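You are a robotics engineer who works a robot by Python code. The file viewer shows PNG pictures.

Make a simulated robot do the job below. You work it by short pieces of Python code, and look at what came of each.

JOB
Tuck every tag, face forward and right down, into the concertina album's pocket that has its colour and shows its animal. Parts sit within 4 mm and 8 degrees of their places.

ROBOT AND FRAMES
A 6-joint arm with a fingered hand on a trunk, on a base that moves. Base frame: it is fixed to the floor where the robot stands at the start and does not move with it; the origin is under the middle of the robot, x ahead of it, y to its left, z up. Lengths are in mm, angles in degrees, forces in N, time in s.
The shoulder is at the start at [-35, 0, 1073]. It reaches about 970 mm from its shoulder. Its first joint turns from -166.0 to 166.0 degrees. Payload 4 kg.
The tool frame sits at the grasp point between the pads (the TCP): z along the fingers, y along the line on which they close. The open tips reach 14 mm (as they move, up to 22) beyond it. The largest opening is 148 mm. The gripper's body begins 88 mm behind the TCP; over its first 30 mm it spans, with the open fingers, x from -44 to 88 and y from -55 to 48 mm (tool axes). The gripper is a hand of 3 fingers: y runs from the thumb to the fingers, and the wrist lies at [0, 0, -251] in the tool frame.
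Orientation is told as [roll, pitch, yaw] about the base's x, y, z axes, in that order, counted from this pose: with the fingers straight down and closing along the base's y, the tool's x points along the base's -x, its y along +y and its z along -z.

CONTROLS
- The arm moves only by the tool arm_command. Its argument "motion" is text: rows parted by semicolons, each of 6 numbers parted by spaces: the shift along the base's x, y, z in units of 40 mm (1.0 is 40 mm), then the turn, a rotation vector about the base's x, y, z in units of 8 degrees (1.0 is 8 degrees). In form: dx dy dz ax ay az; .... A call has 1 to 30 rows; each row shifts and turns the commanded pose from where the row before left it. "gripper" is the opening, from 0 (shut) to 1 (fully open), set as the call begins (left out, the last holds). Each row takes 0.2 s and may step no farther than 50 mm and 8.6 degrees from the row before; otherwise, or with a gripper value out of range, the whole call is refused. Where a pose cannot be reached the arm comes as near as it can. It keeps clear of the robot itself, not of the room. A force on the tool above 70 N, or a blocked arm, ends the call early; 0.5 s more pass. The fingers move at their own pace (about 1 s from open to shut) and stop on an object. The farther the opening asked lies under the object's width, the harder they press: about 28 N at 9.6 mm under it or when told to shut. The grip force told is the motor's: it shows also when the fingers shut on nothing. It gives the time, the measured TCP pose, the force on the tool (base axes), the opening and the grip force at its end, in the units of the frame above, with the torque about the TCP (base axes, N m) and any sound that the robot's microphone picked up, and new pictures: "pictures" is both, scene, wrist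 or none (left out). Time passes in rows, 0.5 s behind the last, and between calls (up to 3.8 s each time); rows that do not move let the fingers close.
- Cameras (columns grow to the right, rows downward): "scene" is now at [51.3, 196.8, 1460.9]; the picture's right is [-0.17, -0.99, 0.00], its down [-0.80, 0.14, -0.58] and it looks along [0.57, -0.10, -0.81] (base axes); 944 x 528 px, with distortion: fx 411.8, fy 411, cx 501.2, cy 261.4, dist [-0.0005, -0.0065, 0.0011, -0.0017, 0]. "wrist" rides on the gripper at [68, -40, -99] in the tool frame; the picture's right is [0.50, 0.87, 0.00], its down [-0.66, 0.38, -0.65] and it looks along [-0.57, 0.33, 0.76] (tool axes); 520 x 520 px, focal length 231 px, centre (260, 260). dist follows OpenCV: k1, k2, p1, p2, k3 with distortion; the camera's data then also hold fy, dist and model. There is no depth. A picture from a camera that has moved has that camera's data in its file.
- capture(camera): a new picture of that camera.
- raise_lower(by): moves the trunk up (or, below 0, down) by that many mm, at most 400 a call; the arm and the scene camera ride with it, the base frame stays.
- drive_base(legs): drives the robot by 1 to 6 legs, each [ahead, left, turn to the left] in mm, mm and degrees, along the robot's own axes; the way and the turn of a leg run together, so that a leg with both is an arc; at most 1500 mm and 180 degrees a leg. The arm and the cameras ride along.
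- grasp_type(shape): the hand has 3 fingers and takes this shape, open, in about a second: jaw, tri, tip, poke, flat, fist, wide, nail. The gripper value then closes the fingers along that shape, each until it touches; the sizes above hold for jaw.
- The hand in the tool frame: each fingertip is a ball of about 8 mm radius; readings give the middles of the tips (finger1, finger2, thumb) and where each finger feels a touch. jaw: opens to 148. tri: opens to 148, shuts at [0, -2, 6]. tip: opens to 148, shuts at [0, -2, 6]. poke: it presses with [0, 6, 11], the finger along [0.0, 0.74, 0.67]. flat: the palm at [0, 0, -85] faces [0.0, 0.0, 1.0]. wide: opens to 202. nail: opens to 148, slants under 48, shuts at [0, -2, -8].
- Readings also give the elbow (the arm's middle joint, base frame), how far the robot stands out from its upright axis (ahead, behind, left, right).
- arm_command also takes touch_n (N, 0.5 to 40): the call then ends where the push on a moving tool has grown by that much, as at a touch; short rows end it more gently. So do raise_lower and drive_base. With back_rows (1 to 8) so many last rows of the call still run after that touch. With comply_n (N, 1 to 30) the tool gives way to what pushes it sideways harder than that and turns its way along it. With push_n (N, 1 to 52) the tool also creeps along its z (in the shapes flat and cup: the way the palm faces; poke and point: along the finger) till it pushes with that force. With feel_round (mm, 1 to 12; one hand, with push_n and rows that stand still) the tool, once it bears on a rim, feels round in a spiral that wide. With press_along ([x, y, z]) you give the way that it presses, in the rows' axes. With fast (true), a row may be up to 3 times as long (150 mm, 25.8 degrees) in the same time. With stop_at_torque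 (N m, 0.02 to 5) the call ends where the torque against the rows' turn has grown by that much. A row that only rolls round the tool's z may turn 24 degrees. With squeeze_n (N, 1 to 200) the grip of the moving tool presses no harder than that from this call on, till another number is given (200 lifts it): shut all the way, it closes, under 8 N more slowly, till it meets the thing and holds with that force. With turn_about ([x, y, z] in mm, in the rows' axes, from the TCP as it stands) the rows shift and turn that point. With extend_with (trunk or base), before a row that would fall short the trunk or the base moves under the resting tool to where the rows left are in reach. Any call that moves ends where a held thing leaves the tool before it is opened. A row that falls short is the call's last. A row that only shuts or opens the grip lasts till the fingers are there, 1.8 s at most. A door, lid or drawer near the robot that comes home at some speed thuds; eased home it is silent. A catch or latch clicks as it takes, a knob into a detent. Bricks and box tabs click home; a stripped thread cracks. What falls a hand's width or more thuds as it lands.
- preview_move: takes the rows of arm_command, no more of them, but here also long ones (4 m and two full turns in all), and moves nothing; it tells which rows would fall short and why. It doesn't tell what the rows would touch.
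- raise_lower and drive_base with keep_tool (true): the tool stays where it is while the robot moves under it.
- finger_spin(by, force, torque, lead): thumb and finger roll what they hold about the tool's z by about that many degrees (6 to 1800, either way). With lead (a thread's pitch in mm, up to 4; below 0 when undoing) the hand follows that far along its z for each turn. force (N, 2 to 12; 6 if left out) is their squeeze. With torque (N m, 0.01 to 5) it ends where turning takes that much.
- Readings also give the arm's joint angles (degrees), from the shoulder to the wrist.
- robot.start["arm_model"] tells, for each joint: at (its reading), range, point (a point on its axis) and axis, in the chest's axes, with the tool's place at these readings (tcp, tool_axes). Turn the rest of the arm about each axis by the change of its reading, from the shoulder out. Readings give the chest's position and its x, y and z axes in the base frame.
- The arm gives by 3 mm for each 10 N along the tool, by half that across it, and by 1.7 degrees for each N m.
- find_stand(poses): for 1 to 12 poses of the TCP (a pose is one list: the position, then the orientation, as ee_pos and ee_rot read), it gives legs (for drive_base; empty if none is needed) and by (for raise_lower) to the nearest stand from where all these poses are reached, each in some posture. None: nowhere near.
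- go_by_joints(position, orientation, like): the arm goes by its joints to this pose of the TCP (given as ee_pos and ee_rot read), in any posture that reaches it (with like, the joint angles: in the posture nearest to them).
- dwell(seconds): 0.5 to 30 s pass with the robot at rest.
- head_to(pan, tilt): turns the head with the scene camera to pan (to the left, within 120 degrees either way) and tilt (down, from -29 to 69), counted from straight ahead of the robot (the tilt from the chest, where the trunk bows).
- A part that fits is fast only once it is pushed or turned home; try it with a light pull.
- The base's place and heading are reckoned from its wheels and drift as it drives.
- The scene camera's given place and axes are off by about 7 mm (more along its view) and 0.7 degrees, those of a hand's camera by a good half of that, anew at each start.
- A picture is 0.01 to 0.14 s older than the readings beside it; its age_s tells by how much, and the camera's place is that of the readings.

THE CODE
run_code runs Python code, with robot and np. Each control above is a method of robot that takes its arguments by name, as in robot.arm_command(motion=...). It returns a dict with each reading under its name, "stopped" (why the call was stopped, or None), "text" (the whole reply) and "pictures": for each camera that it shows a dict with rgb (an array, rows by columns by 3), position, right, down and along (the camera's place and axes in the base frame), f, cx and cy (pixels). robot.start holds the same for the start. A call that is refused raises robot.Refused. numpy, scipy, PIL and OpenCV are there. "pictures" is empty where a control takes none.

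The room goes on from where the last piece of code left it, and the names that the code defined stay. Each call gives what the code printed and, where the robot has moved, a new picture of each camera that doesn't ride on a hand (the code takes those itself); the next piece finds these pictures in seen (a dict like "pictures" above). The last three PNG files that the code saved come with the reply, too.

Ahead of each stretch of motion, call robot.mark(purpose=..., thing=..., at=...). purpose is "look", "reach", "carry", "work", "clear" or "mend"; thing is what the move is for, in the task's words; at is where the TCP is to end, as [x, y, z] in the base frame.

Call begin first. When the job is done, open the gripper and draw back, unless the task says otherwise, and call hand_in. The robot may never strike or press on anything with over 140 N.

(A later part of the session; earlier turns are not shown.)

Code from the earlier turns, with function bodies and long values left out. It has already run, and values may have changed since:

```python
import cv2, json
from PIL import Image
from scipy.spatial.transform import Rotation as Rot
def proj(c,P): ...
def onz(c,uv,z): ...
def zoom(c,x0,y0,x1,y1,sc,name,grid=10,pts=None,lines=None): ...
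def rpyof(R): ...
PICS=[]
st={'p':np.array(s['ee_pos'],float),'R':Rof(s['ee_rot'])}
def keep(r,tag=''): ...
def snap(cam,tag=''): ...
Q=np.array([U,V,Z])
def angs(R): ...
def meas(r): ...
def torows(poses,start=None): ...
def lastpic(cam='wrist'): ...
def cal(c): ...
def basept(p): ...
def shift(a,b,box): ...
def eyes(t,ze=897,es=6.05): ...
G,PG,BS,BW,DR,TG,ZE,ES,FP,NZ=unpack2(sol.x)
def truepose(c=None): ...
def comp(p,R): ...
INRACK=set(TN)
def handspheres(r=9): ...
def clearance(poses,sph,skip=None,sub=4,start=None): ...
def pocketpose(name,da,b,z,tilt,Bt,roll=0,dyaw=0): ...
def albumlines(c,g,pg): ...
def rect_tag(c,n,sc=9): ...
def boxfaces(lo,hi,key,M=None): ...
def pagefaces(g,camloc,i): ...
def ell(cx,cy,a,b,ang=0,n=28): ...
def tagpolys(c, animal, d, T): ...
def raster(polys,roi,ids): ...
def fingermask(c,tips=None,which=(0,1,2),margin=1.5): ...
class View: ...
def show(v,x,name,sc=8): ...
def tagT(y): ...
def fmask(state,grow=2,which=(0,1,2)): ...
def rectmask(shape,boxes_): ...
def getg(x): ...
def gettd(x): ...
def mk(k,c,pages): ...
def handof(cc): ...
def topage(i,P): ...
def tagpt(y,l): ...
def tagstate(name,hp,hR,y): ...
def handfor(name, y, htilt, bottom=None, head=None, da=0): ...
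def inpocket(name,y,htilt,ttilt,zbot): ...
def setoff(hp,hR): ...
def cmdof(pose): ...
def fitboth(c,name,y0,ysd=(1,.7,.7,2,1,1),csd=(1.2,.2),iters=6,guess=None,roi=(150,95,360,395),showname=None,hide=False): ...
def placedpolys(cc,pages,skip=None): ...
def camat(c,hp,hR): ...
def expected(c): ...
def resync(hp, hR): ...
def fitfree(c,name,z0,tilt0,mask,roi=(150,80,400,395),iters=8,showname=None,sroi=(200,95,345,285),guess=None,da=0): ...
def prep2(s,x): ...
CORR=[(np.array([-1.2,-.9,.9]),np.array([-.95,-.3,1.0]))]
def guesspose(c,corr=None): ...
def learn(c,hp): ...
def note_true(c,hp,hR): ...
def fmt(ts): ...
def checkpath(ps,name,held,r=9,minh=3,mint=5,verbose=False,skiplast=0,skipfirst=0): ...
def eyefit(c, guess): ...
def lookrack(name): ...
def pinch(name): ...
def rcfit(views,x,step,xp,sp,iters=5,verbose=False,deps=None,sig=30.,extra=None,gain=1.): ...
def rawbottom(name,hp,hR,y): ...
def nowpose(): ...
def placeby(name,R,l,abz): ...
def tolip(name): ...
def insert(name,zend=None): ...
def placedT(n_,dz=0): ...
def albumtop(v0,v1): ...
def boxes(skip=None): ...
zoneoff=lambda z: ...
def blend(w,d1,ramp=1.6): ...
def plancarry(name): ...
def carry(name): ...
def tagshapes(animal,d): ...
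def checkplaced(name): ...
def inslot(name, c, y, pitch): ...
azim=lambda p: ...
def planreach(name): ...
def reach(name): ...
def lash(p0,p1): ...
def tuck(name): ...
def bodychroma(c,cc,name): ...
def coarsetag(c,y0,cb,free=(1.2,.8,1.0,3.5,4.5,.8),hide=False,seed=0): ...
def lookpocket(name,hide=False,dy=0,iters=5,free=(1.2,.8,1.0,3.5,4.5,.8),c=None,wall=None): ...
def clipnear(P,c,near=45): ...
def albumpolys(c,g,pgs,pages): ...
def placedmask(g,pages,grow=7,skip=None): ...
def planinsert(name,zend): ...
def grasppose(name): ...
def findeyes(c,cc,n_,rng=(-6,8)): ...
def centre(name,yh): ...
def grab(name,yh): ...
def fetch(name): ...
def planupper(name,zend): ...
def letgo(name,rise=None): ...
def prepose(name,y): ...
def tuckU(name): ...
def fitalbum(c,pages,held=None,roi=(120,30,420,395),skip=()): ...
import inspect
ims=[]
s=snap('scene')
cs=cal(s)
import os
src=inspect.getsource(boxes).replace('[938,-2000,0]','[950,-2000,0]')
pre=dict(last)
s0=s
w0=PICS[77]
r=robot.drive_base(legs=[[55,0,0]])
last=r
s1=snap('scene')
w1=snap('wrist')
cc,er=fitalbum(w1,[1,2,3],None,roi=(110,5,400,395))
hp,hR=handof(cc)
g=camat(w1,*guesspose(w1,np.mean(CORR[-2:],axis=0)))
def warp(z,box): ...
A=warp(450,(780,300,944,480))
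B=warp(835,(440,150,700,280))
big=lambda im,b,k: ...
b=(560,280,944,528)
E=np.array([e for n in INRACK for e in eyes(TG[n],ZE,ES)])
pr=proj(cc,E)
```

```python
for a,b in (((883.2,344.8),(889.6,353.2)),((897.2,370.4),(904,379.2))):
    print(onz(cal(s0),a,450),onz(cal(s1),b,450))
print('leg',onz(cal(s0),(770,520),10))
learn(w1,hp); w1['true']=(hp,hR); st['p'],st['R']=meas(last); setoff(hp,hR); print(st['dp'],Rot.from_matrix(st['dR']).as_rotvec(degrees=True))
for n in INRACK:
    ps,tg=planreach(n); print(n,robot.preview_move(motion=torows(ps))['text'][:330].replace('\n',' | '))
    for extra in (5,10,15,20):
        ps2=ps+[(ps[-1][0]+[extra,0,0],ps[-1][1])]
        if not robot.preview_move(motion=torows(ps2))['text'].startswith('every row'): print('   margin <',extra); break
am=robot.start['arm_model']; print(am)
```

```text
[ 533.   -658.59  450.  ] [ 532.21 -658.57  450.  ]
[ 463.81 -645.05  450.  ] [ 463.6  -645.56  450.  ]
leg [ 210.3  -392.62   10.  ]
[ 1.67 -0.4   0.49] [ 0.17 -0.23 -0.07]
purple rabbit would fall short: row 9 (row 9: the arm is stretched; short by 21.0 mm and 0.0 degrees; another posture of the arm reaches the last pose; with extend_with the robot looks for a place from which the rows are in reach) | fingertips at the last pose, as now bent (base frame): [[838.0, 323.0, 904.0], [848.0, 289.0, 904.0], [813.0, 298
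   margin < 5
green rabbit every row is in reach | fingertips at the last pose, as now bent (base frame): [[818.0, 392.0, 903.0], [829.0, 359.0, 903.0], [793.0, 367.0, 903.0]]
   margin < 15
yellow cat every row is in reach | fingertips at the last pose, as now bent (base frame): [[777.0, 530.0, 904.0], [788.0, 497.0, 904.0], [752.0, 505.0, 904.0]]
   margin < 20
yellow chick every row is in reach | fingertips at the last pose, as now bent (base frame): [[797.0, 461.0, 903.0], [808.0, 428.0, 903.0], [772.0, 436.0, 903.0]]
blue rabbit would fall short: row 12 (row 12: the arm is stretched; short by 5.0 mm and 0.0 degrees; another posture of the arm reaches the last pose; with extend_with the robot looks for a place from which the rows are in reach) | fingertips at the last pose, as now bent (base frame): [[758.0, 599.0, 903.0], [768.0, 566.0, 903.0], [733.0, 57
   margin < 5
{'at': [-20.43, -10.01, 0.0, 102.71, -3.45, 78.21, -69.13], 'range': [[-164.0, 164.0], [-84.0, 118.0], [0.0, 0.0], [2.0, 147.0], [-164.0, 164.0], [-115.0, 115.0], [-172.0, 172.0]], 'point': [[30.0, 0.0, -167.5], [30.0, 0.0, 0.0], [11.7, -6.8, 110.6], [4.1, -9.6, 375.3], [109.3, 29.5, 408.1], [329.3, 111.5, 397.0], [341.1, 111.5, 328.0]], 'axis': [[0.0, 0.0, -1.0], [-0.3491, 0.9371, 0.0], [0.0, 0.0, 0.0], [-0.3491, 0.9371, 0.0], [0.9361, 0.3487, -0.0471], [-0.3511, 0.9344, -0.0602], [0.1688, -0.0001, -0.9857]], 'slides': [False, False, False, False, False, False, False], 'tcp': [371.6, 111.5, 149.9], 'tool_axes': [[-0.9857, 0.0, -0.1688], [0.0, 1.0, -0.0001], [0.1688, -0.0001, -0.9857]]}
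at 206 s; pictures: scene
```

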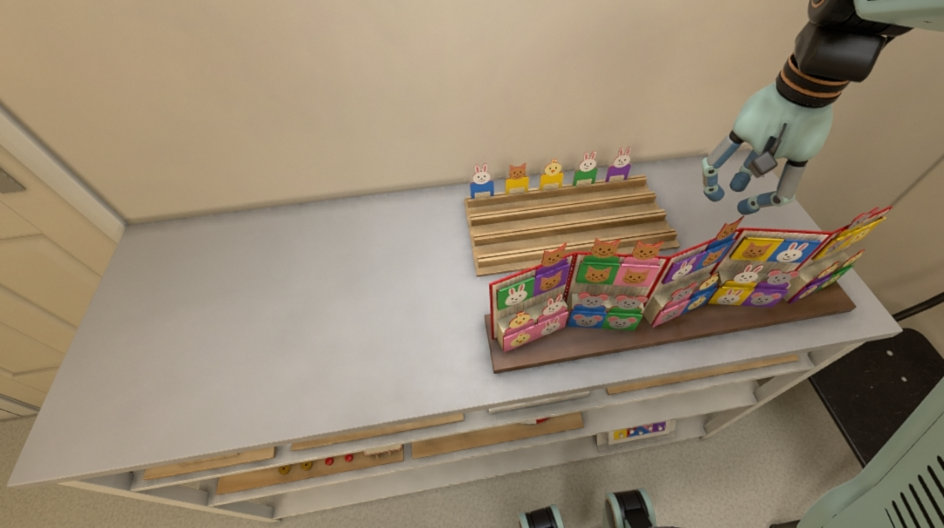

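```python
import re
tg,Rg=grasppose('purple rabbit')
for dz in (0,40):
  for du in (-20,-10,-5,0,5,10,15,20,25,30,40,50):
    tx=robot.preview_move(motion=torows([cmdof((tg+[du,0,dz],Rg))]))['text'].split('\n')[0]
    print(dz,du,tx[:230].replace('with extend_with the robot looks for a place from which the rows are in reach',''))
def pose6(p,R): return list(map(float,np.r_[Q.T@p,rpyof(Q.T@R)]))
print(robot.find_stand(poses=[pose6(grasppose(n)[0]+[8,0,40],Rg) for n in INRACK]))
```

```text
0 -20 every row is in reach
0 -10 every row is in reach
0 -5 every row is in reach
0 0 every row is in reach
0 5 would fall short: row 1 (row 1: the arm is stretched; short by 5.0 mm and 0.0 degrees; the last pose is in reach with the trunk moved by 50.0 mm; )
0 10 would fall short: row 1 (row 1: the arm is stretched; short by 11.0 mm and 0.0 degrees; the last pose is in reach with the trunk moved by 50.0 mm; )
0 15 would fall short: row 1 (row 1: the arm is stretched; short by 17.0 mm and 1.0 degrees; the last pose is in reach with the trunk moved by 50.0 mm; )
0 20 would fall short: row 1 (row 1: the arm is stretched; short by 23.0 mm and 1.0 degrees; no clear posture reaches the last pose from here; it does with the base 100.0 mm ahead and 0.0 to the left; it does with the tool turned by [8
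0 25 would fall short: row 1 (row 1: the arm is stretched; short by 29.0 mm and 1.0 degrees; no clear posture reaches the last pose from here; it does with the base 100.0 mm ahead and 0.0 to the left; it does with the tool turned by [8
0 30 would fall short: row 1 (row 1: the arm is stretched; short by 35.0 mm and 2.0 degrees; no clear posture reaches the last pose from here; it does with the base 100.0 mm ahead and 0.0 to the left; it does with the tool turned by [8
0 40 would fall short: row 1 (row 1: the arm is stretched; short by 46.0 mm and 2.0 degrees; no clear posture reaches the last pose from here; it does with the base 100.0 mm ahead and 0.0 to the left; it does with the tool turned by [8
0 50 would fall short: row 1 (row 1: the arm is stretched; short by 57.0 mm and 2.0 degrees; no clear posture reaches the last pose from here; it does with the base 200.0 mm ahead and 0.0 to the left; it does with the tool turned by [8
40 -20 every row is in reach
40 -10 every row is in reach
40 -5 every row is in reach
40 0 would fall short: row 1 (row 1: the arm is stretched; short by 5.0 mm and 0.0 degrees; the last pose is in reach with the trunk moved by 50.0 mm; )
40 5 would fall short: row 1 (row 1: the arm is stretched; short by 11.0 mm and 1.0 degrees; the last pose is in reach with the trunk moved by 50.0 mm; )
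40 10 would fall short: row 1 (row 1: the arm is stretched; short by 17.0 mm and 1.0 degrees; the last pose is in reach with the trunk moved by 50.0 mm; )
40 15 would fall short: row 1 (row 1: the arm is stretched; short by 23.0 mm and 1.0 degrees; no clear posture reaches the last pose from here; it does with the base 100.0 mm ahead and 0.0 to the left; it does with the tool turned by [8
40 20 would fall short: row 1 (row 1: the arm is stretched; short by 29.0 mm and 1.0 degrees; no clear posture reaches the last pose from here; it does with the base 100.0 mm ahead and 0.0 to the left; it does with the tool turned by [8
40 25 would fall short: row 1 (row 1: the arm is stretched; short by 34.0 mm and 2.0 degrees; no clear posture reaches the last pose from here; it does with the base 100.0 mm ahead and 0.0 to the left; it does with the tool turned by [8
40 30 would fall short: row 1 (row 1: the arm is stretched; short by 40.0 mm and 2.0 degrees; no clear posture reaches the last pose from here; it does with the base 100.0 mm ahead and 0.0 to the left; it does with the tool turned by [8
40 40 would fall short: row 1 (row 1: the arm is stretched; short by 53.0 mm and 2.0 degrees; no clear posture reaches the last pose from here; it does with the base 100.0 mm ahead and 0.0 to the left; it does with the tool turned by [8
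40 50 would fall short: row 1 (row 1: the arm is stretched; short by 66.0 mm and 3.0 degrees; no clear posture reaches the last pose from here; it does with the base 200.0 mm ahead and 0.0 to the left; it does with the tool turned by [8
{'stopped': None, 'text': 'legs: None\nby: None', 'legs': None, 'by': None, 'pictures': {}}
at 206 s; pictures: scene
```

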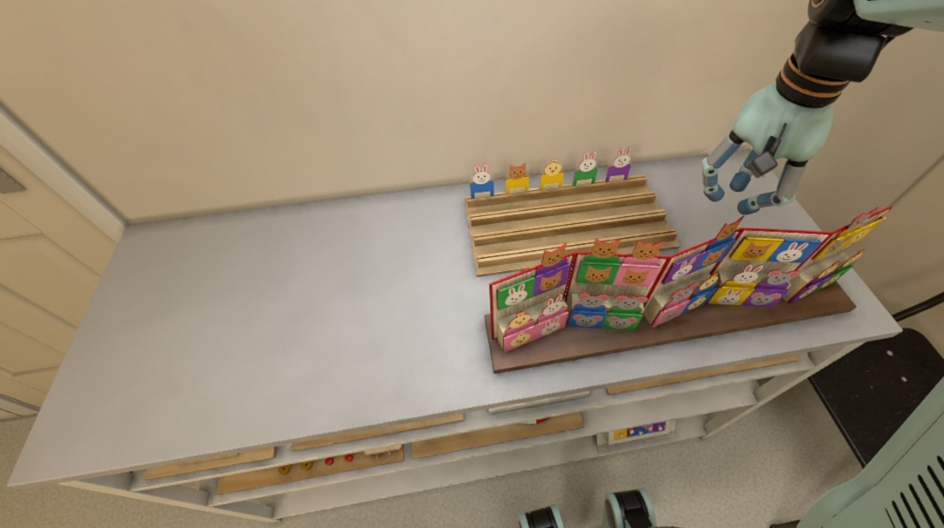

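```python
robot.mark(purpose='reach',thing='yellow chick tag',at=basept(grasppose('yellow chick')[0]))
r=robot.raise_lower(by=85,keep_tool=True); last=r; keep(r,'trunk'); print(r['text'])
w2=snap('wrist'); s2=snap('scene')
cc,er=fitalbum(w2,[1,2,3],None,roi=(110,5,400,395)); hp,hR=handof(cc); print(er,hp,angs(hR),'read',meas(r)[0],angs(meas(r)[1]),'cam',truepose(w2)[0],'cmd',st['p'],angs(st['R']))
E=np.array([e for n in INRACK for e in eyes(TG[n],ZE,ES)]); pr=proj(cc,E)
Image.fromarray(zoom(w2,380,150,520,290,5,None,grid=0,pts=[p for p in pr if 380<p[0]<520])).save('a.png')
for n in INRACK:
    ps,tg=planreach(n); print(n,robot.preview_move(motion=torows(ps))['text'].split('\n')[0][:200])
    for extra in (5,10,15,20,25,30,35,40):
        if not robot.preview_move(motion=torows([cmdof((tg+[extra,0,40],Rg))]))['text'].startswith('every row'): print('   margin <',extra); break
```

```text
time: 207.5
ee_pos: [571.8, 209.6, 1072.1]
ee_rot: [2.3, -0.6, -59.1]
ft_force: [-0.1, 0.5, 0.0]
ft_torque: [0.03, -0.01, 0.0]
opening: 25.3
gripper_force: 0.1
shape: jaw
fingertips: [[17.0, 9.9, 6.8], [-18.1, 10.2, 5.5], [0.1, -21.8, 6.2]]
joint angles: [25.2, 11.0, 0.0, 114.1, 4.1, 48.5, -42.5]
elbow: [275.3, 260.2, 1513.1]
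trunk travel left (down, up): [-310.0, 7.0]
robot x, y, heading: [151.1, 273.7, 16.2]
stands out: [437.0, 260.0, 346.0, 260.0]
chest position: [111.2, 258.6, 1163.8]
chest axes: [[0.9571, 0.2774, -0.0838], [-0.2784, 0.9605, 0.0], [0.0805, 0.0234, 0.9965]]
head pan, tilt: [-9.9, 54.3]
stops so far: 1
[11.6] [ 608.51   42.51 1071.98] [14.87  2.56 -0.46] read [ 607.42   43.87 1072.1 ] [14.92  2.3  -0.6 ] cam [ 608.14   44.14 1071.56] cmd [ 608.7    42.88 1071.3 ] [14.92  2.3  -0.6 ]
purple rabbit every row is in reach
   margin < 35
green rabbit every row is in reach
yellow cat every row is in reach
yellow chick every row is in reach
blue rabbit every row is in reach
   margin < 40
at 208 s; pictures: scene, a.png
```

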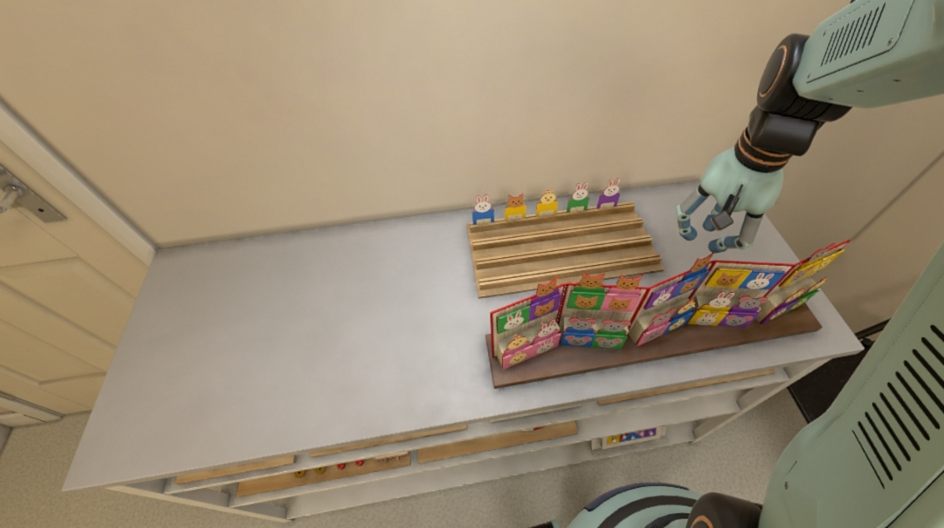

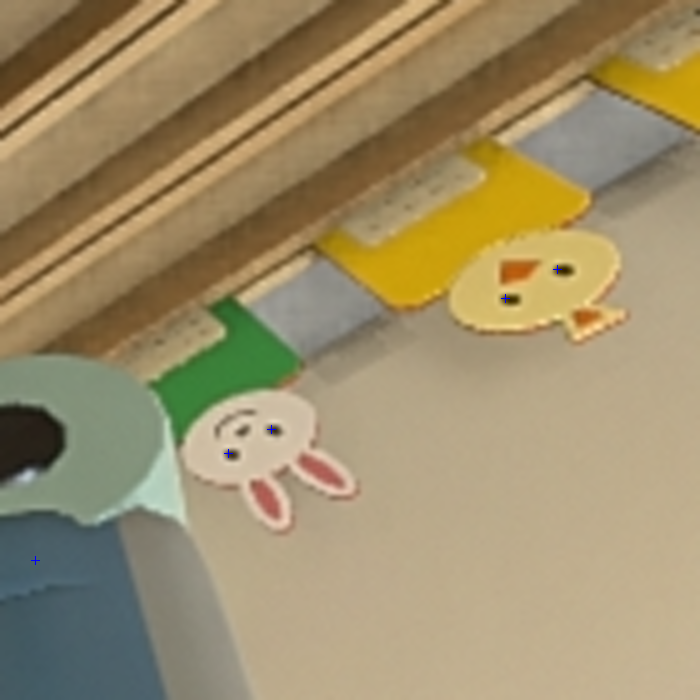

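```python
learn(w2,hp); w2['true']=(hp,hR); setoff(hp,hR)
yh=reach('yellow chick'); print(last['joint angles'])
Image.fromarray(np.hstack([cv2.resize(st['pic1'],None,fx=1040/640,fy=1040/640),zoom(lastpic(),0,0,520,520,2,None,grid=0)])).save('c.png')
```

```text
clearance hand (13.0, 'blue cat') tag None
[at yellow chick] t 210.7 n14 cmd [883.47 206.1  909.08] [ 0.21 -0.22 -0.21] read-cmd [-0.06  0.29 -0.38] [-0.32 -0.08 -0.09] F [-0.06 -0.19 -0.2 ] T [-0.   -0.01  0.  ] open 25.3 gf 0.0  
     cam-cmd [0.35 0.25 0.22] [-0.15  0.01 -0.  ] pic [84]
   eyes used 4 rms 0.09 moved [ 0.71  0.52 -0.25]
   true-cmd [ 1.13  1.04 -0.32] [-0.15  0.02 -0.  ]
   head in tool [-0.25 -3.63 10.97]
[1.1, 59.3, 0.0, 54.2, -0.1, 61.9, -0.9]
at 211 s; pictures: scene, c.png
```

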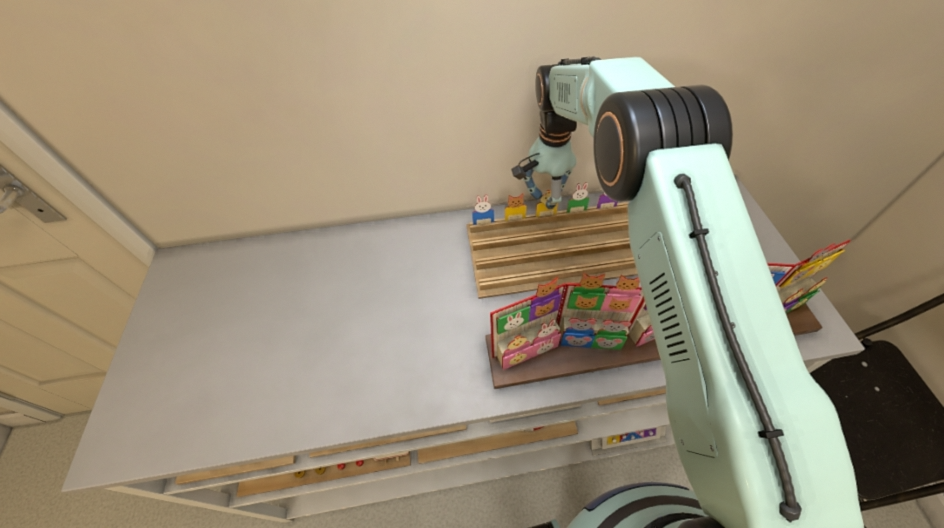

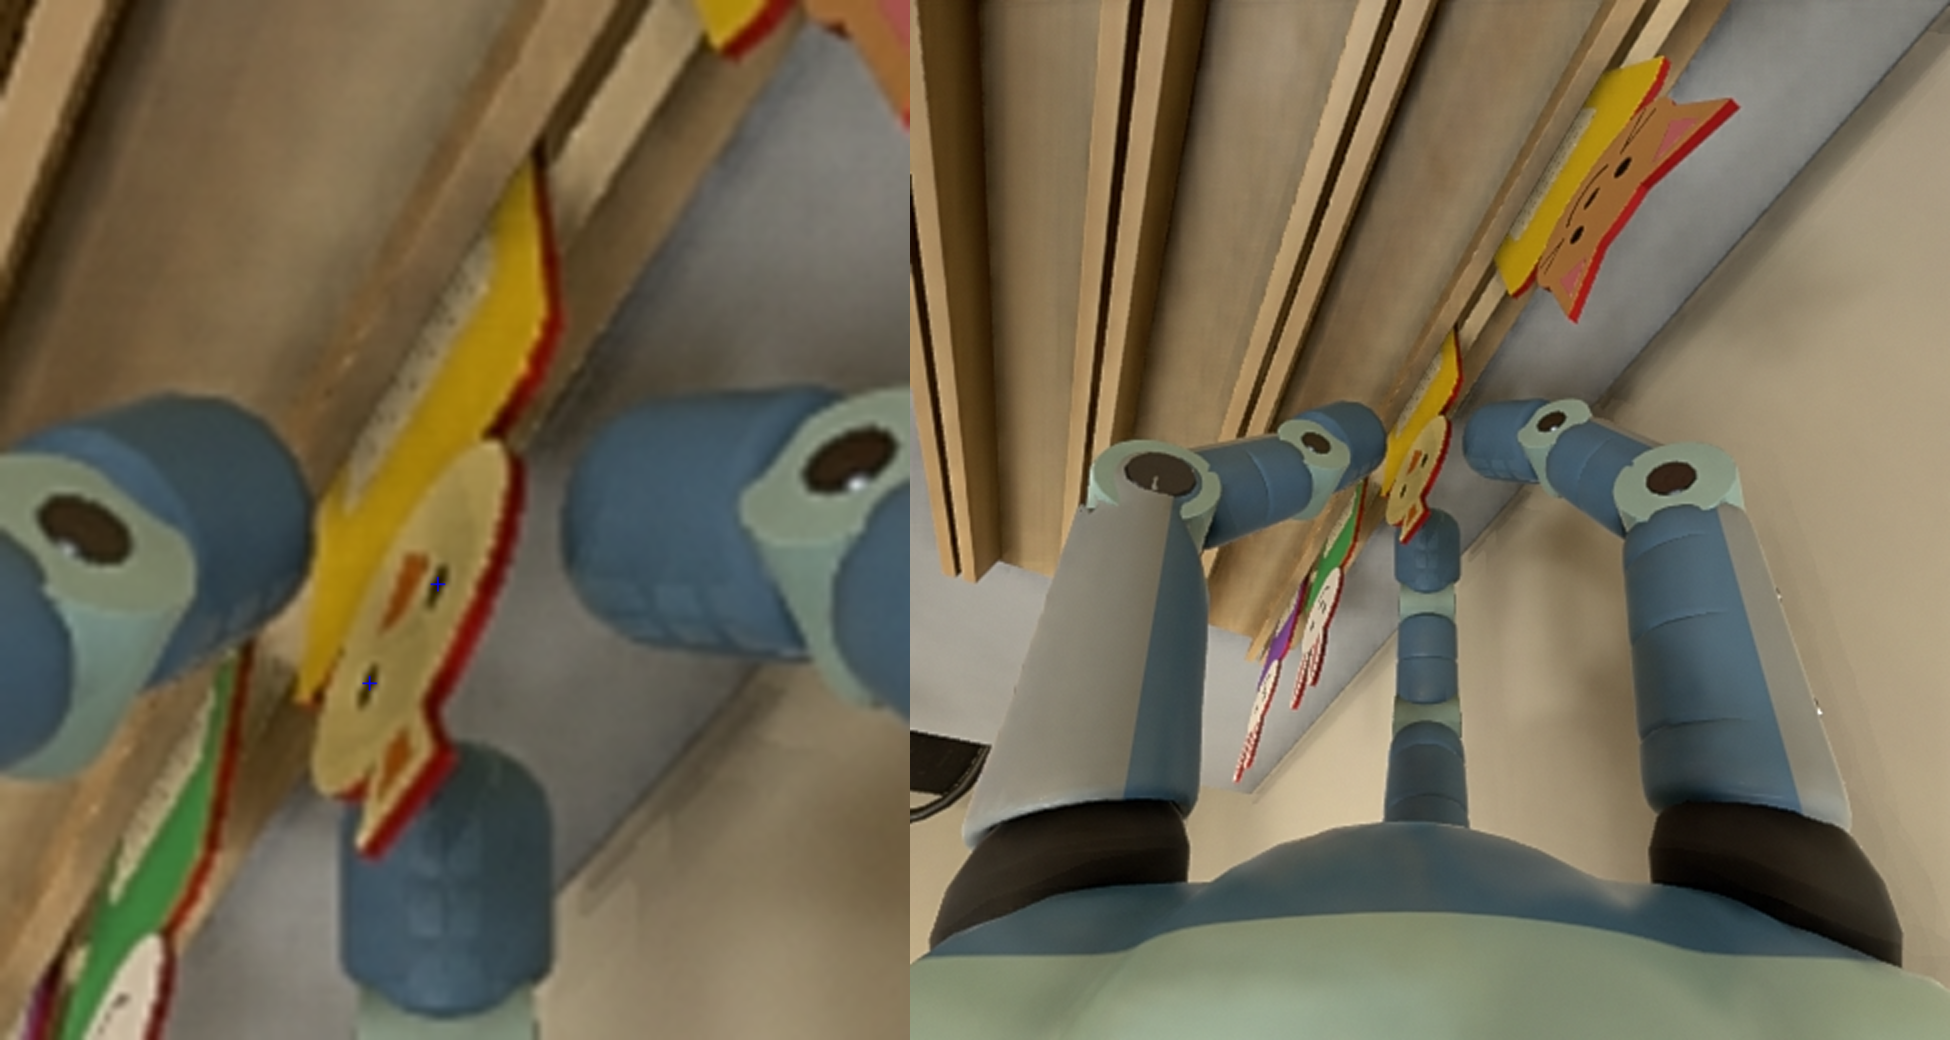

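```python
ts=grab('yellow chick',yh)
```

```text
[pinch yellow chick] t 212.0 n1 cmd [883.47 206.1  909.08] [ 0.21 -0.22 -0.21] read-cmd [-0.06  0.29 -0.28] [-0.31  0.02 -0.09] F [ 0.51 -0.04  0.2 ] T [-0.02  0.01  0.02] open 2.7 gf 6.3  
    [[7.5, 5.1, 5.9], [-8.0, 6.1, 5.3], [0.2, -10.6, 5.7]] [[4.6, -0.4, 5.8], [-3.9, 0.9, 6.3], [0.2, -4.3, 6.0]]
   clearance hand (17.5, 'wall') tag (13.5, 'yellow mouse')
[yellow chick over pocket] t 216.7 n21 cmd [ 577.88 -211.07 1082.71] [15.    1.98  0.01] read-cmd [-0.08 -1.12  0.49] [ 0.09 -0.08  0.39] F [-0.04  0.22  0.4 ] T [ 0.02  0.   -0.02] open 0.5 gf 5.9  
     cam-cmd [ 0.02 -0.11 -0.53] [ 0.05 -0.14  0.38] pic [85]
    [[6.9, 4.6, 5.3], [-6.2, 3.8, 5.6], [0.1, -8.8, 6.1]] [[5.2, -0.1, 5.5], [-4.0, 0.1, 6.4], [0.0, -3.6, 6.1]] [51.7, 30.4, 0.0, 82.9, 6.3, 63.4, -69.3]
   true-cmd [ 3.16 -1.65  0.33] [ 0.4  -0.13  0.19]
   fit [9.9] score 54 cam [ 1.    0.97  0.35 -0.16  0.16 -0.31] tag [-0.65 -3.48 11.72 -1.71  1.31 -0.4 ] coarse bottom [  0.6    8.93 999.72]
    bottom [  0.9   8.5 999.4] head [   2.9   13.  1071.3] tilt 3.5 lean 1.5 yaw -1.0
at 217 s; pictures: scene, c.png
```

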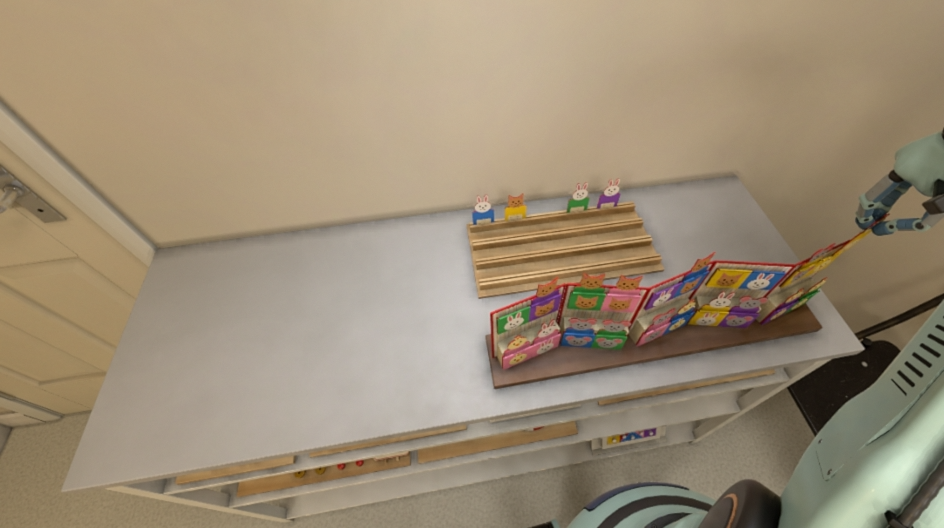

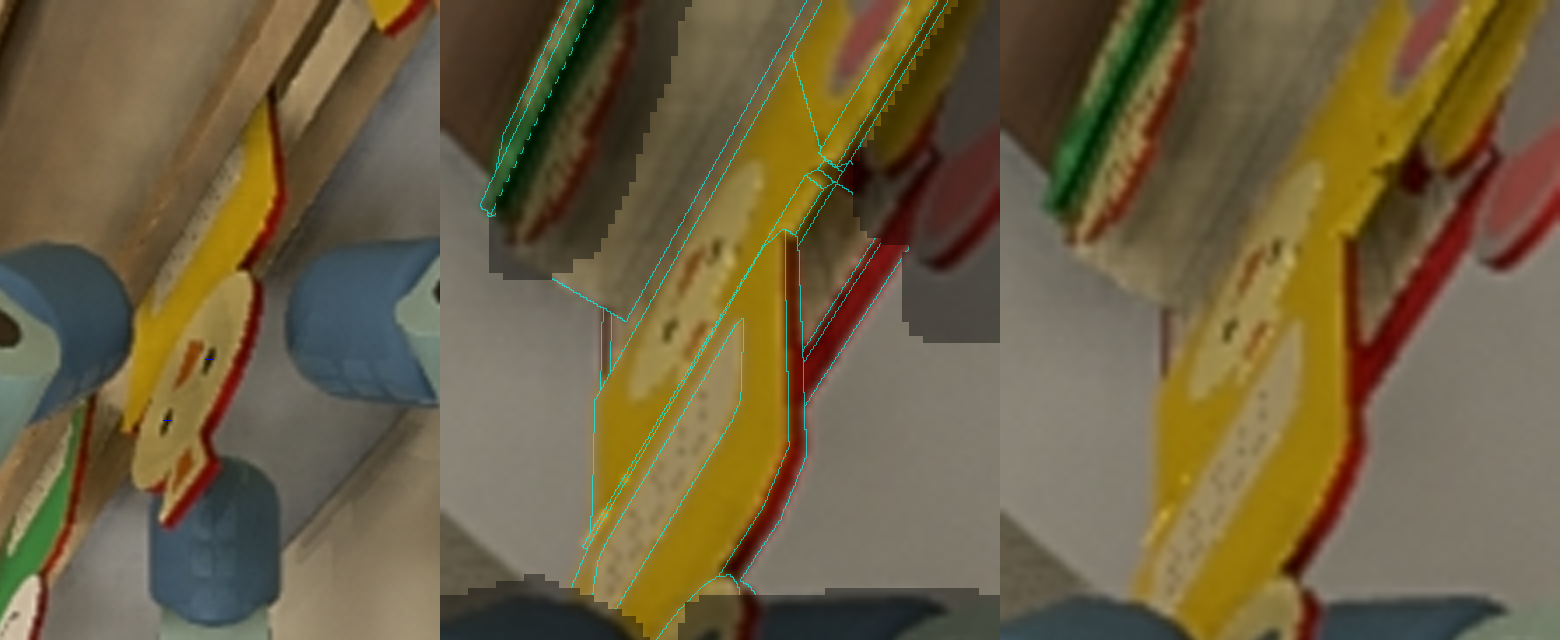

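```python
tuckU('yellow chick'); ts=fetch('blue rabbit')
```

```text
clearance (5.7, 'yellow mouse') [(6.0, 'yellow mouse')] end [14.63  1.84 -1.08]
[yellow chick in pocket] t 219.9 n14 cmd [ 587.86 -205.33 1027.93] [14.24  1.97 -1.26] read-cmd [0.11 1.05 1.47] [-0.09  0.13 -0.14] F [-0.44 -0.08 -0.2 ] T [-0.01  0.03 -0.02] open 0.0 gf 6.4  
     cam-cmd [1.09 1.35 1.22] [-0.17  0.15 -0.23] pic [86]
    [9.9] bottom [ -1.   -4.1 945.2] head [  -1.3    0.7 1017.1] tilt 3.8 lean -0.3 yaw 0.1
   true-cmd [3.88 0.08 0.89] [ 0.13  0.14 -0.27]
[up from yellow chick] t 222.2 n5 cmd [ 586.89 -205.59 1068.93] [14.24  1.97 -1.26] read-cmd [0.42 1.19 0.77] [-0.09  0.13 -0.14] F [-0.36  0.21  0.3 ] T [ 0.03 -0.02 -0.01] open 24.7 gf 0.2  
     cam-cmd [1.19 2.91 0.81] [-0.03  0.16 -0.22] pic [87]
   true-cmd [ 4.2   1.25 -0.59] [ 0.13  0.14 -0.16]
   placed yellow chick [9.7] 41.64 [array([  -7.4 ,    2.  , 1017.91]), array([   4.54,    2.  , 1017.46])]
   clearance hand (15.4, 'wall') tag None
[at blue rabbit] t 226.9 n21 cmd [882.97 350.11 908.51] [ 0.05 -0.18  0.12] read-cmd [ 0.35 -0.02 -0.91] [-0.24 -0.02  0.08] F [-0.37  0.52  0.3 ] T [-0.04  0.01  0.03] open 24.6 gf 0.0  
     cam-cmd [ 1.18 -0.27  1.06] [-0.19 -0.12  0.08] pic [88]
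   eyes used 2 rms 0.1 moved [-0.02  1.21 -0.37]
   true-cmd [ 1.    1.37 -0.33] [-0.18 -0.12  0.1 ]
   head in tool [-0.51 -3.36 10.39]
[pinch blue rabbit] t 228.2 n1 cmd [882.97 350.11 908.51] [ 0.05 -0.18  0.12] read-cmd [ 0.41 -0.15 -0.91] [-0.24 -0.02  0.08] F [-0.29  0.08 -0.1 ] T [-0.02  0.01  0.02] open 2.7 gf 6.2  
    [[7.1, 4.5, 6.7], [-8.2, 5.2, 5.9], [0.2, -9.5, 5.9]] [[4.7, 0.5, 6.7], [-5.8, 0.5, 5.9], [0.4, -4.3, 5.9]]
   clearance hand (18.0, 'wall') tag (13.6, 'shelf')
[blue rabbit over pocket] t 232.9 n21 cmd [ 563.11  -80.11 1082.08] [-13.3    2.14  -0.07] read-cmd [ 0.99 -0.6   1.32] [ 0.11 -0.04 -0.03] F [0.25 0.14 0.  ] T [ 0.01 -0.    0.02] open 0.8 gf 5.1  
     cam-cmd [ 1.96 -0.99 -0.15] [-0.04 -0.08 -0.04] pic [89]
    [[6.3, 3.5, 5.6], [-6.9, 4.3, 6.6], [-0.4, -8.8, 5.7]] [[4.6, 0.1, 5.8], [-5.3, 0.2, 7.0], [0.2, -4.2, 5.4]] [42.1, 14.7, 0.0, 107.6, 5.3, 52.4, -31.6]
   true-cmd [ 3.8  -1.02  0.42] [-0.09 -0.06 -0.24]
   fit [12.0] score 44 cam [ 0.35 -0.9  -0.77 -0.19 -0.09 -0.02] tag [-0.37 -3.62 10.5  -1.37  1.14 -0.5 ] coarse bottom [ -1.04   7.99 999.51]
    bottom [  -0.3    7.5 1000.1] head [   0.7   11.9 1071.9] tilt 3.4 lean 0.8 yaw -0.6
at 233 s; pictures: scene, t.png, c.png
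```

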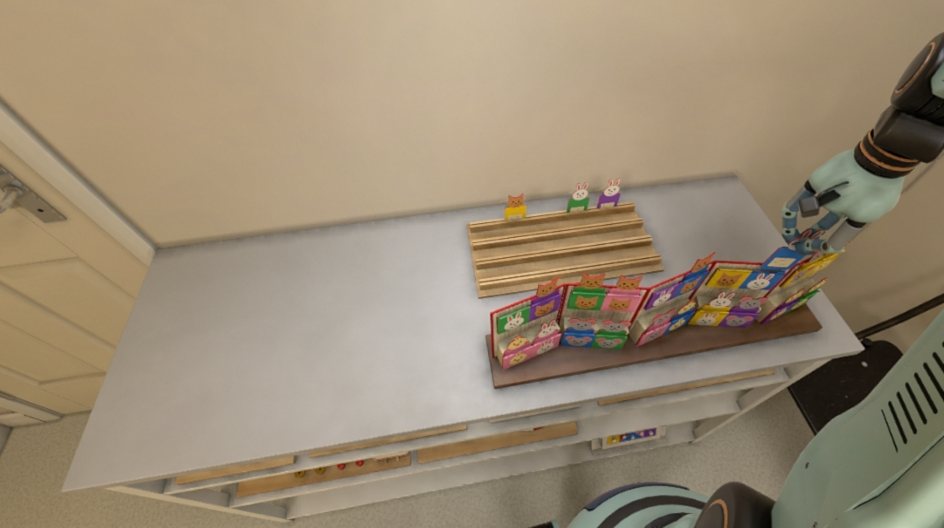

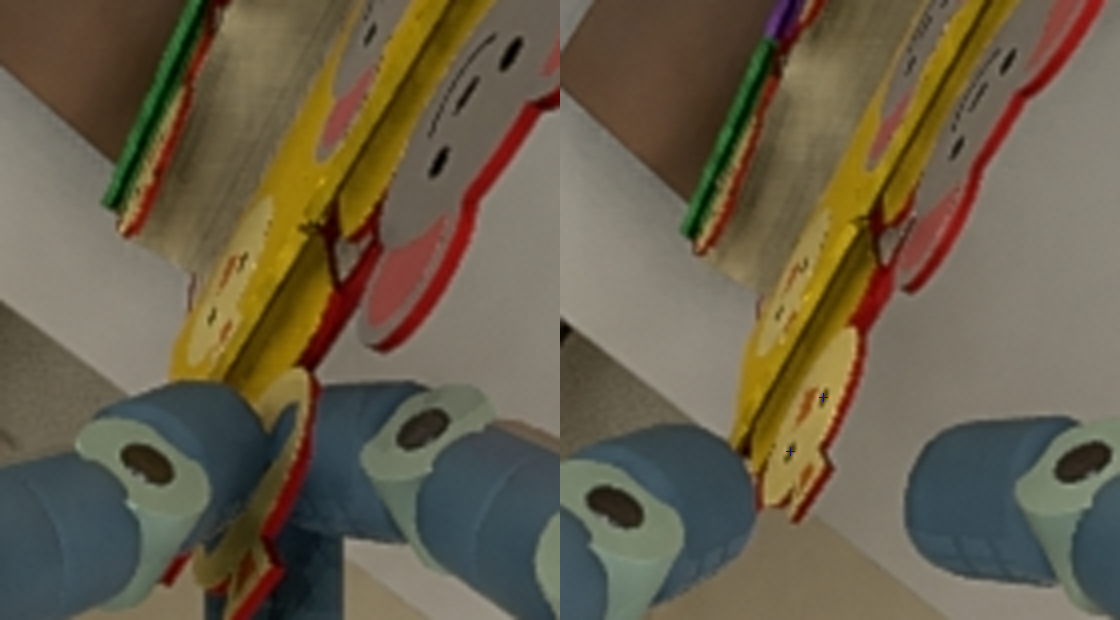

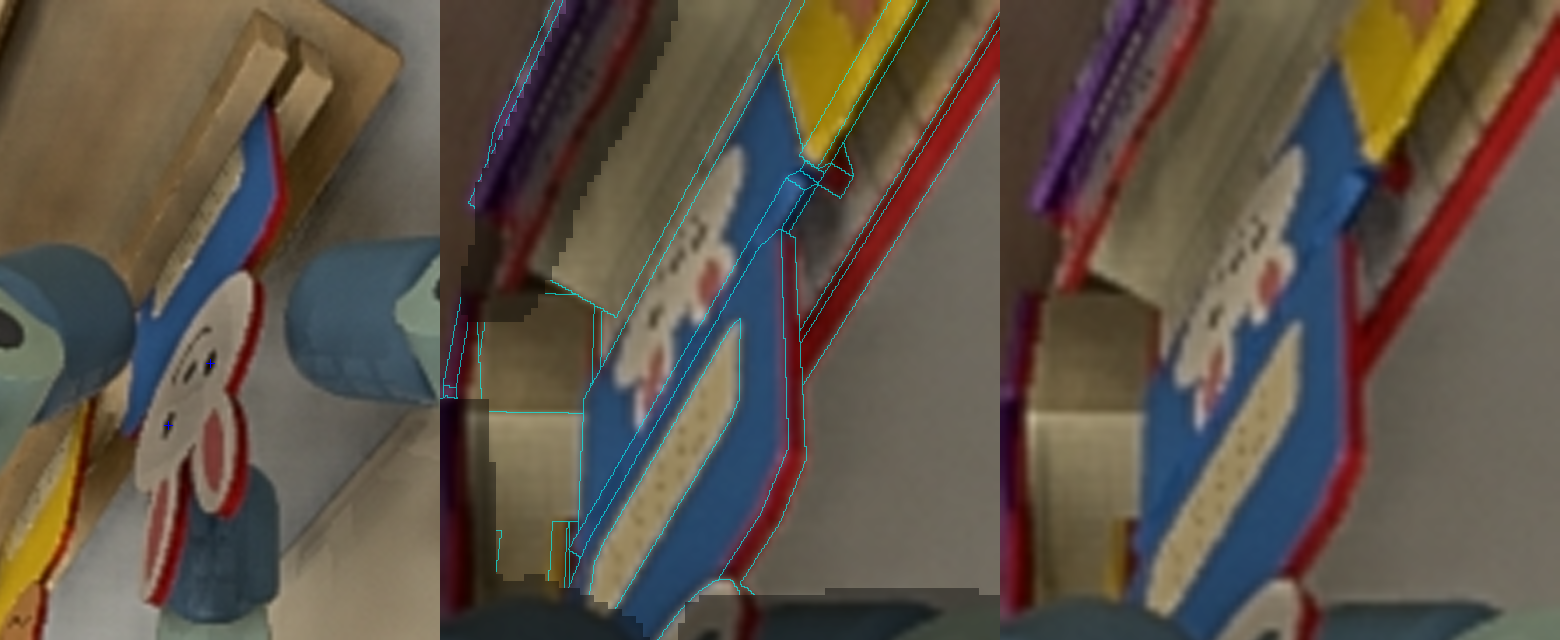

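```python
tuckU('blue rabbit'); ts=fetch('yellow cat')
```

```text
clearance (9.0, 'page3') [(9.6, 'page3')] end [-13.37   2.08  -0.99]
[blue rabbit in pocket] t 235.8 n13 cmd [ 572.99  -81.7  1026.65] [-13.28   2.14  -0.75] read-cmd [2.39 0.04 0.55] [-0.1  -0.14  0.25] F [-0.63 -0.03  0.2 ] T [ 0.02 -0.01 -0.01] open 1.3 gf 6.1  
     cam-cmd [2.68 0.87 1.39] [-0.06 -0.09  0.22] pic [90]
    [11.5] bottom [ -0.9  -2.3 943.8] head [  -0.5    1.9 1015.7] tilt 3.4 lean 0.3 yaw -0.5
   true-cmd [ 3.92 -0.41 -0.37] [-0.2  -0.14 -0.09]
[up from blue rabbit] t 238.0 n6 cmd [ 572.02  -81.47 1079.65] [-13.28   2.14  -0.75] read-cmd [ 2.5   0.06 -0.65] [-0.1   0.06  0.15] F [-1.   0.5 -1.1] T [ 0.02 -0.03  0.03] open 25.9 gf 0.0  
     cam-cmd [2.18 0.11 0.95] [-0.04  0.21  0.19] pic [91]
   true-cmd [ 4.14 -0.09 -0.25] [-0.06  0.18  0.16]
   placed blue rabbit [13.1] 30.8 [array([  -3.17,    2.  , 1009.43]), array([   9.36,    2.  , 1009.93])]
   clearance hand (14.8, 'wall') tag None
[at yellow cat] t 242.0 n18 cmd [883.58 277.66 908.75] [ 0.22 -0.21 -0.11] read-cmd [2.97 0.66 0.65] [ 0.18  0.01 -0.19] F [-0.36  0.21 -0.8 ] T [ 0.02  0.01 -0.03] open 25.9 gf 0.0  
     cam-cmd [2.92 0.1  1.13] [ 0.09 -0.08 -0.3 ] pic [92]
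   eyes used 2 rms 0.12 moved [-0.14  1.06 -0.3 ]
   true-cmd [3.05 1.73 0.56] [ 0.09 -0.08 -0.27]
   head in tool [-0.45 -5.94 11.55]
[pinch yellow cat] t 243.5 n1 cmd [883.58 277.66 908.75] [ 0.22 -0.21 -0.11] read-cmd [3.02 0.44 0.95] [ 0.18  0.11 -0.19] F [-0.26  0.18 -0.5 ] T [ 0.01 -0.02 -0.01] open 3.1 gf 6.1  
    [[6.7, 3.9, 4.7], [-6.1, 3.8, 5.1], [0.3, -9.5, 5.3]] [[4.5, 1.7, 4.6], [-3.1, 0.4, 5.5], [-0.2, -3.8, 5.8]]
   clearance hand (15.3, 'wall') tag (14.6, 'shelf')
[yellow cat over pocket] t 247.7 n19 cmd [ 575.18  -27.3  1083.44] [-13.59   2.02   0.28] read-cmd [ 0.81 -0.34 -1.74] [ 0.08 -0.22  0.12] F [ 0.33 -0.3  -0.5 ] T [ 0.01 -0.01  0.02] open 1.8 gf 5.6  
     cam-cmd [ 1.32 -1.13 -0.13] [ 0.04 -0.18  0.16] pic [93]
    [[6.7, 3.9, 4.7], [-6.1, 3.8, 5.1], [0.3, -9.5, 5.3]] [None, None, [0.9, -4.0, 5.5]] [35.8, 11.6, 0.0, 111.7, 5.1, 51.4, -25.2]
   true-cmd [ 3.59 -1.64 -0.78] [ 0.27 -0.16  0.29]
   fit [10.9] score 59 cam [-0.52  0.84 -0.42  0.11  0.22 -0.13] tag [-0.67 -3.31 13.   -1.01  2.29 -0.41] coarse bottom [ -2.99   9.07 998.68]
    bottom [ -2.5   8.6 997.8] head [   1.1   12.1 1069.6] tilt 2.9 lean 2.9 yaw -0.7
at 248 s; pictures: scene, t.png, c.png
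```

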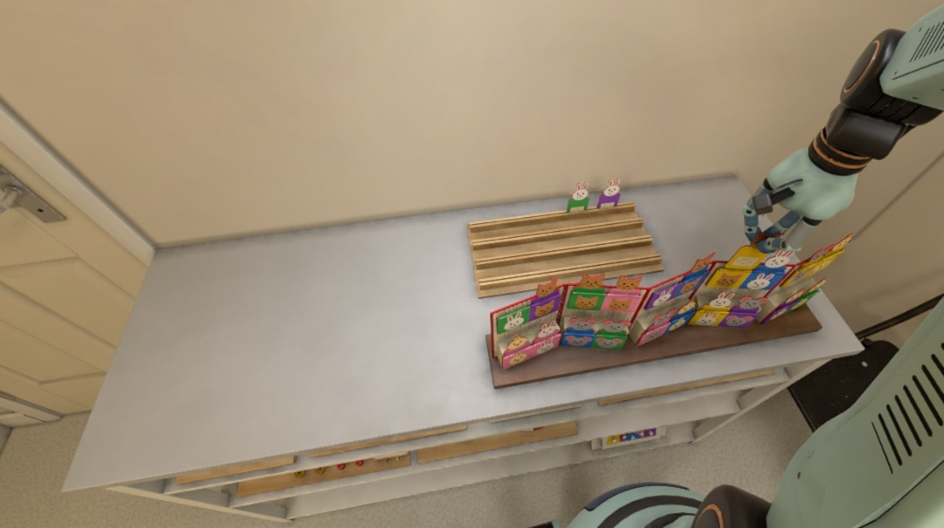

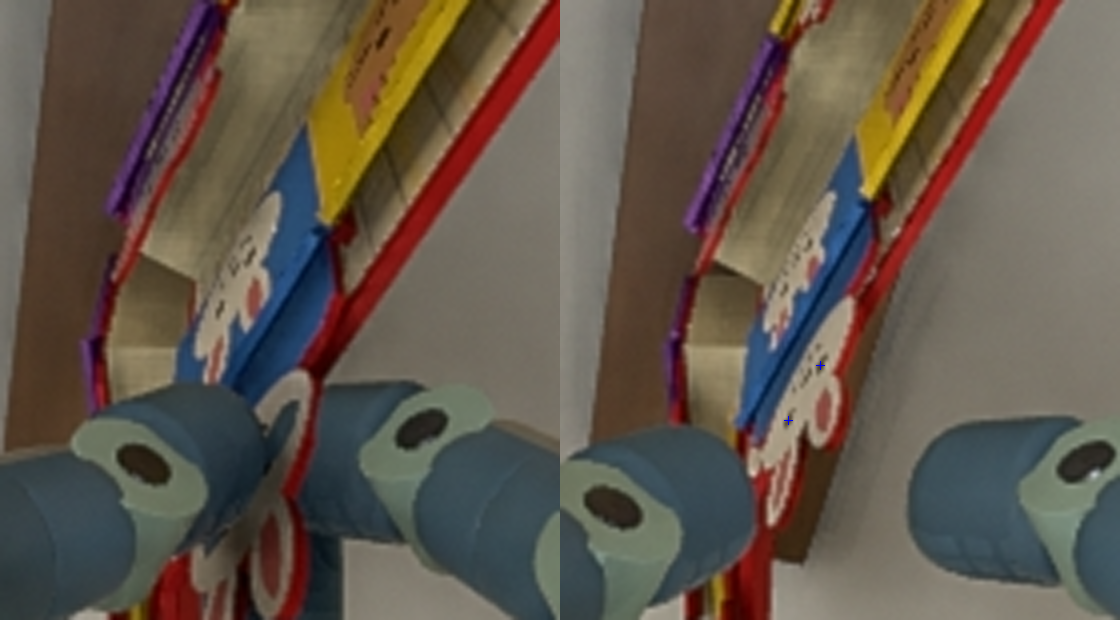

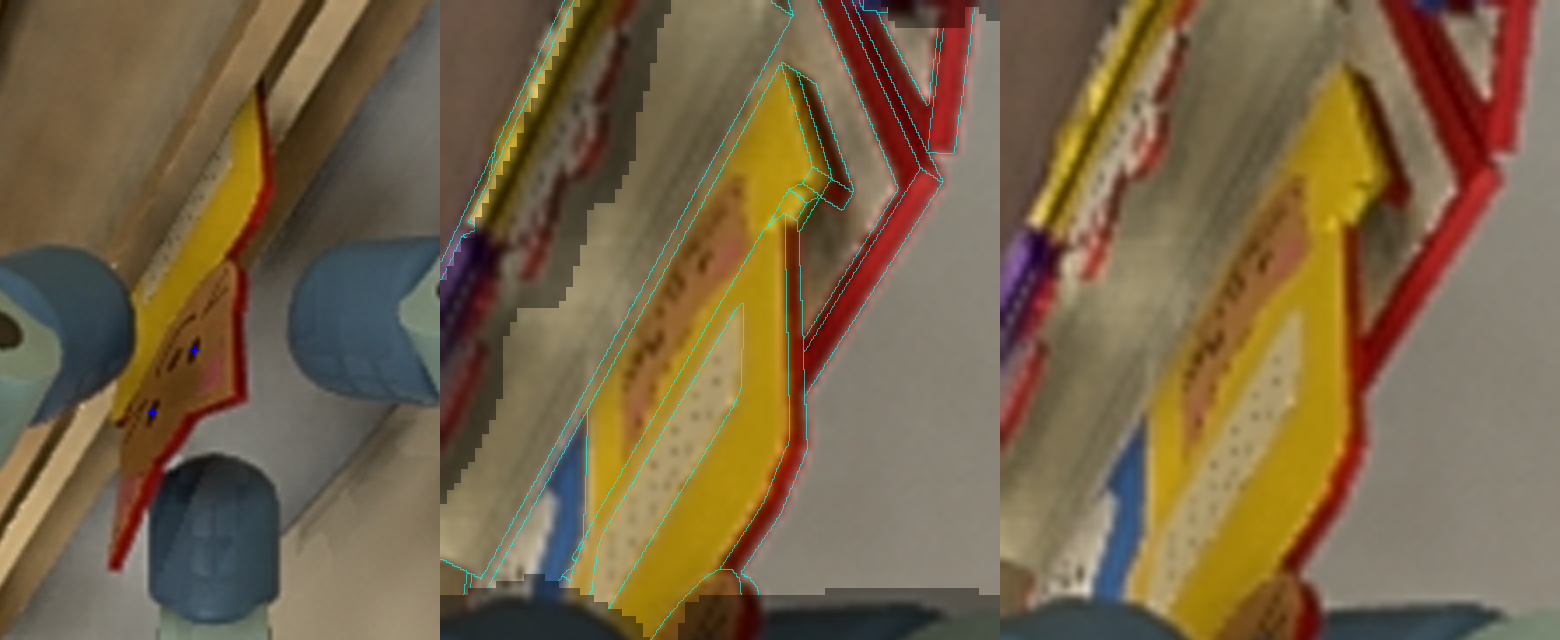

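```python
tuckU('yellow cat'); ts=fetch('purple rabbit')
```

```text
clearance (9.1, 'blue rabbit') [(9.6, 'blue rabbit')] end [-13.23   2.15  -1.89]
[yellow cat in pocket] t 250.7 n13 cmd [ 585.45  -28.24 1030.32] [-13.51   2.31  -2.18] read-cmd [0.57 1.47 0.08] [-0.02 -0.01  0.28] F [-0.43  0.33  0.1 ] T [0.02 0.01 0.02] open 1.8 gf 5.9  
     cam-cmd [2.   1.11 1.14] [ 0.1  -0.04  0.12] pic [94]
    [9.4] bottom [ -1.1  -1.9 945. ] head [  -0.5    2.2 1016.9] tilt 3.3 lean 0.4 yaw -0.7
   true-cmd [ 3.42 -0.84 -0.42] [ 0.24 -0.04  0.3 ]
[up from yellow cat] t 253.0 n5 cmd [ 584.48  -28.01 1074.32] [-13.51   2.31  -2.18] read-cmd [0.95 0.99 1.18] [0.09 0.09 0.08] F [-0.6   0.07  0.1 ] T [-0.02  0.05 -0.01] open 25.2 gf 0.0  
     cam-cmd [2.22 2.65 1.58] [0.09 0.08 0.  ] pic [95]
   true-cmd [ 3.22  0.23 -0.44] [0.25 0.14 0.29]
   placed yellow cat [10.0] 32.48 [array([  -7.17,    2.  , 1019.2 ]), array([   4.29,    2.  , 1018.86])]
   clearance hand (14.9, 'wall') tag None
[at purple rabbit] t 256.2 n14 cmd [884.4   61.22 909.63] [-0.09 -0.2  -0.25] read-cmd [1.69 0.32 2.47] [-0.11  0.1   0.15] F [-0.05  0.54 -0.5 ] T [-0.01  0.01  0.01] open 25.2 gf 0.1  
     cam-cmd [2.39 0.25 2.24] [-0.19  0.16  0.17] pic [96]
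   eyes used 4 rms 0.31 moved [ 0.78  0.11 -0.58]
   true-cmd [3.06 0.61 1.79] [-0.23  0.17  0.16]
   head in tool [ 0.76 -6.03 13.62]
[pinch purple rabbit] t 257.5 n1 cmd [884.4   61.22 909.63] [-0.09 -0.2  -0.25] read-cmd [1.76 0.2  2.67] [-0.11  0.1   0.15] F [-0.2  1.1 -0.6] T [0.   0.   0.01] open 0.8 gf 6.0  
    [[9.3, 5.3, 7.1], [-5.2, 5.2, 7.4], [0.4, -10.4, 5.8]] [[6.8, -0.1, 5.6], [-5.1, -1.0, 7.0], [-0.2, -3.3, 6.5]]
   clearance hand (15.0, 'wall') tag (17.0, 'shelf')
[purple rabbit over pocket] t 261.2 n16 cmd [ 560.57   92.29 1085.91] [14.8   1.79 -0.11] read-cmd [ 2.48 -0.01 -1.11] [-0.19 -0.19 -0.09] F [0.29 0.65 0.4 ] T [-0.02 -0.02 -0.01] open 0.0 gf 6.1  
     cam-cmd [1.89 0.39 0.08] [-0.1  -0.21 -0.1 ] pic [97]
    [[5.5, 4.9, 5.4], [-5.7, 5.5, 6.2], [0.6, -8.5, 6.5]] [[3.8, 1.8, 6.1], [-3.3, 2.0, 6.2], [-0.5, -2.0, 5.9]] [21.1, 1.9, 0.0, 123.5, 3.4, 48.8, -37.8]
   true-cmd [ 3.26 -0.71  0.16] [-0.2  -0.11  0.03]
   fit [11.2] score 45 cam [-0.64  0.57 -1.54  0.06  0.04  0.17] tag [ 0.75 -2.26 13.32 -3.14 -0.99 -0.24] coarse bottom [   0.2     6.32 1000.72]
    bottom [   0.6    6.1 1001. ] head [  -0.8   12.1 1072.8] tilt 4.8 lean -1.1 yaw -0.2
at 261 s; pictures: scene, t.png, c.png
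```

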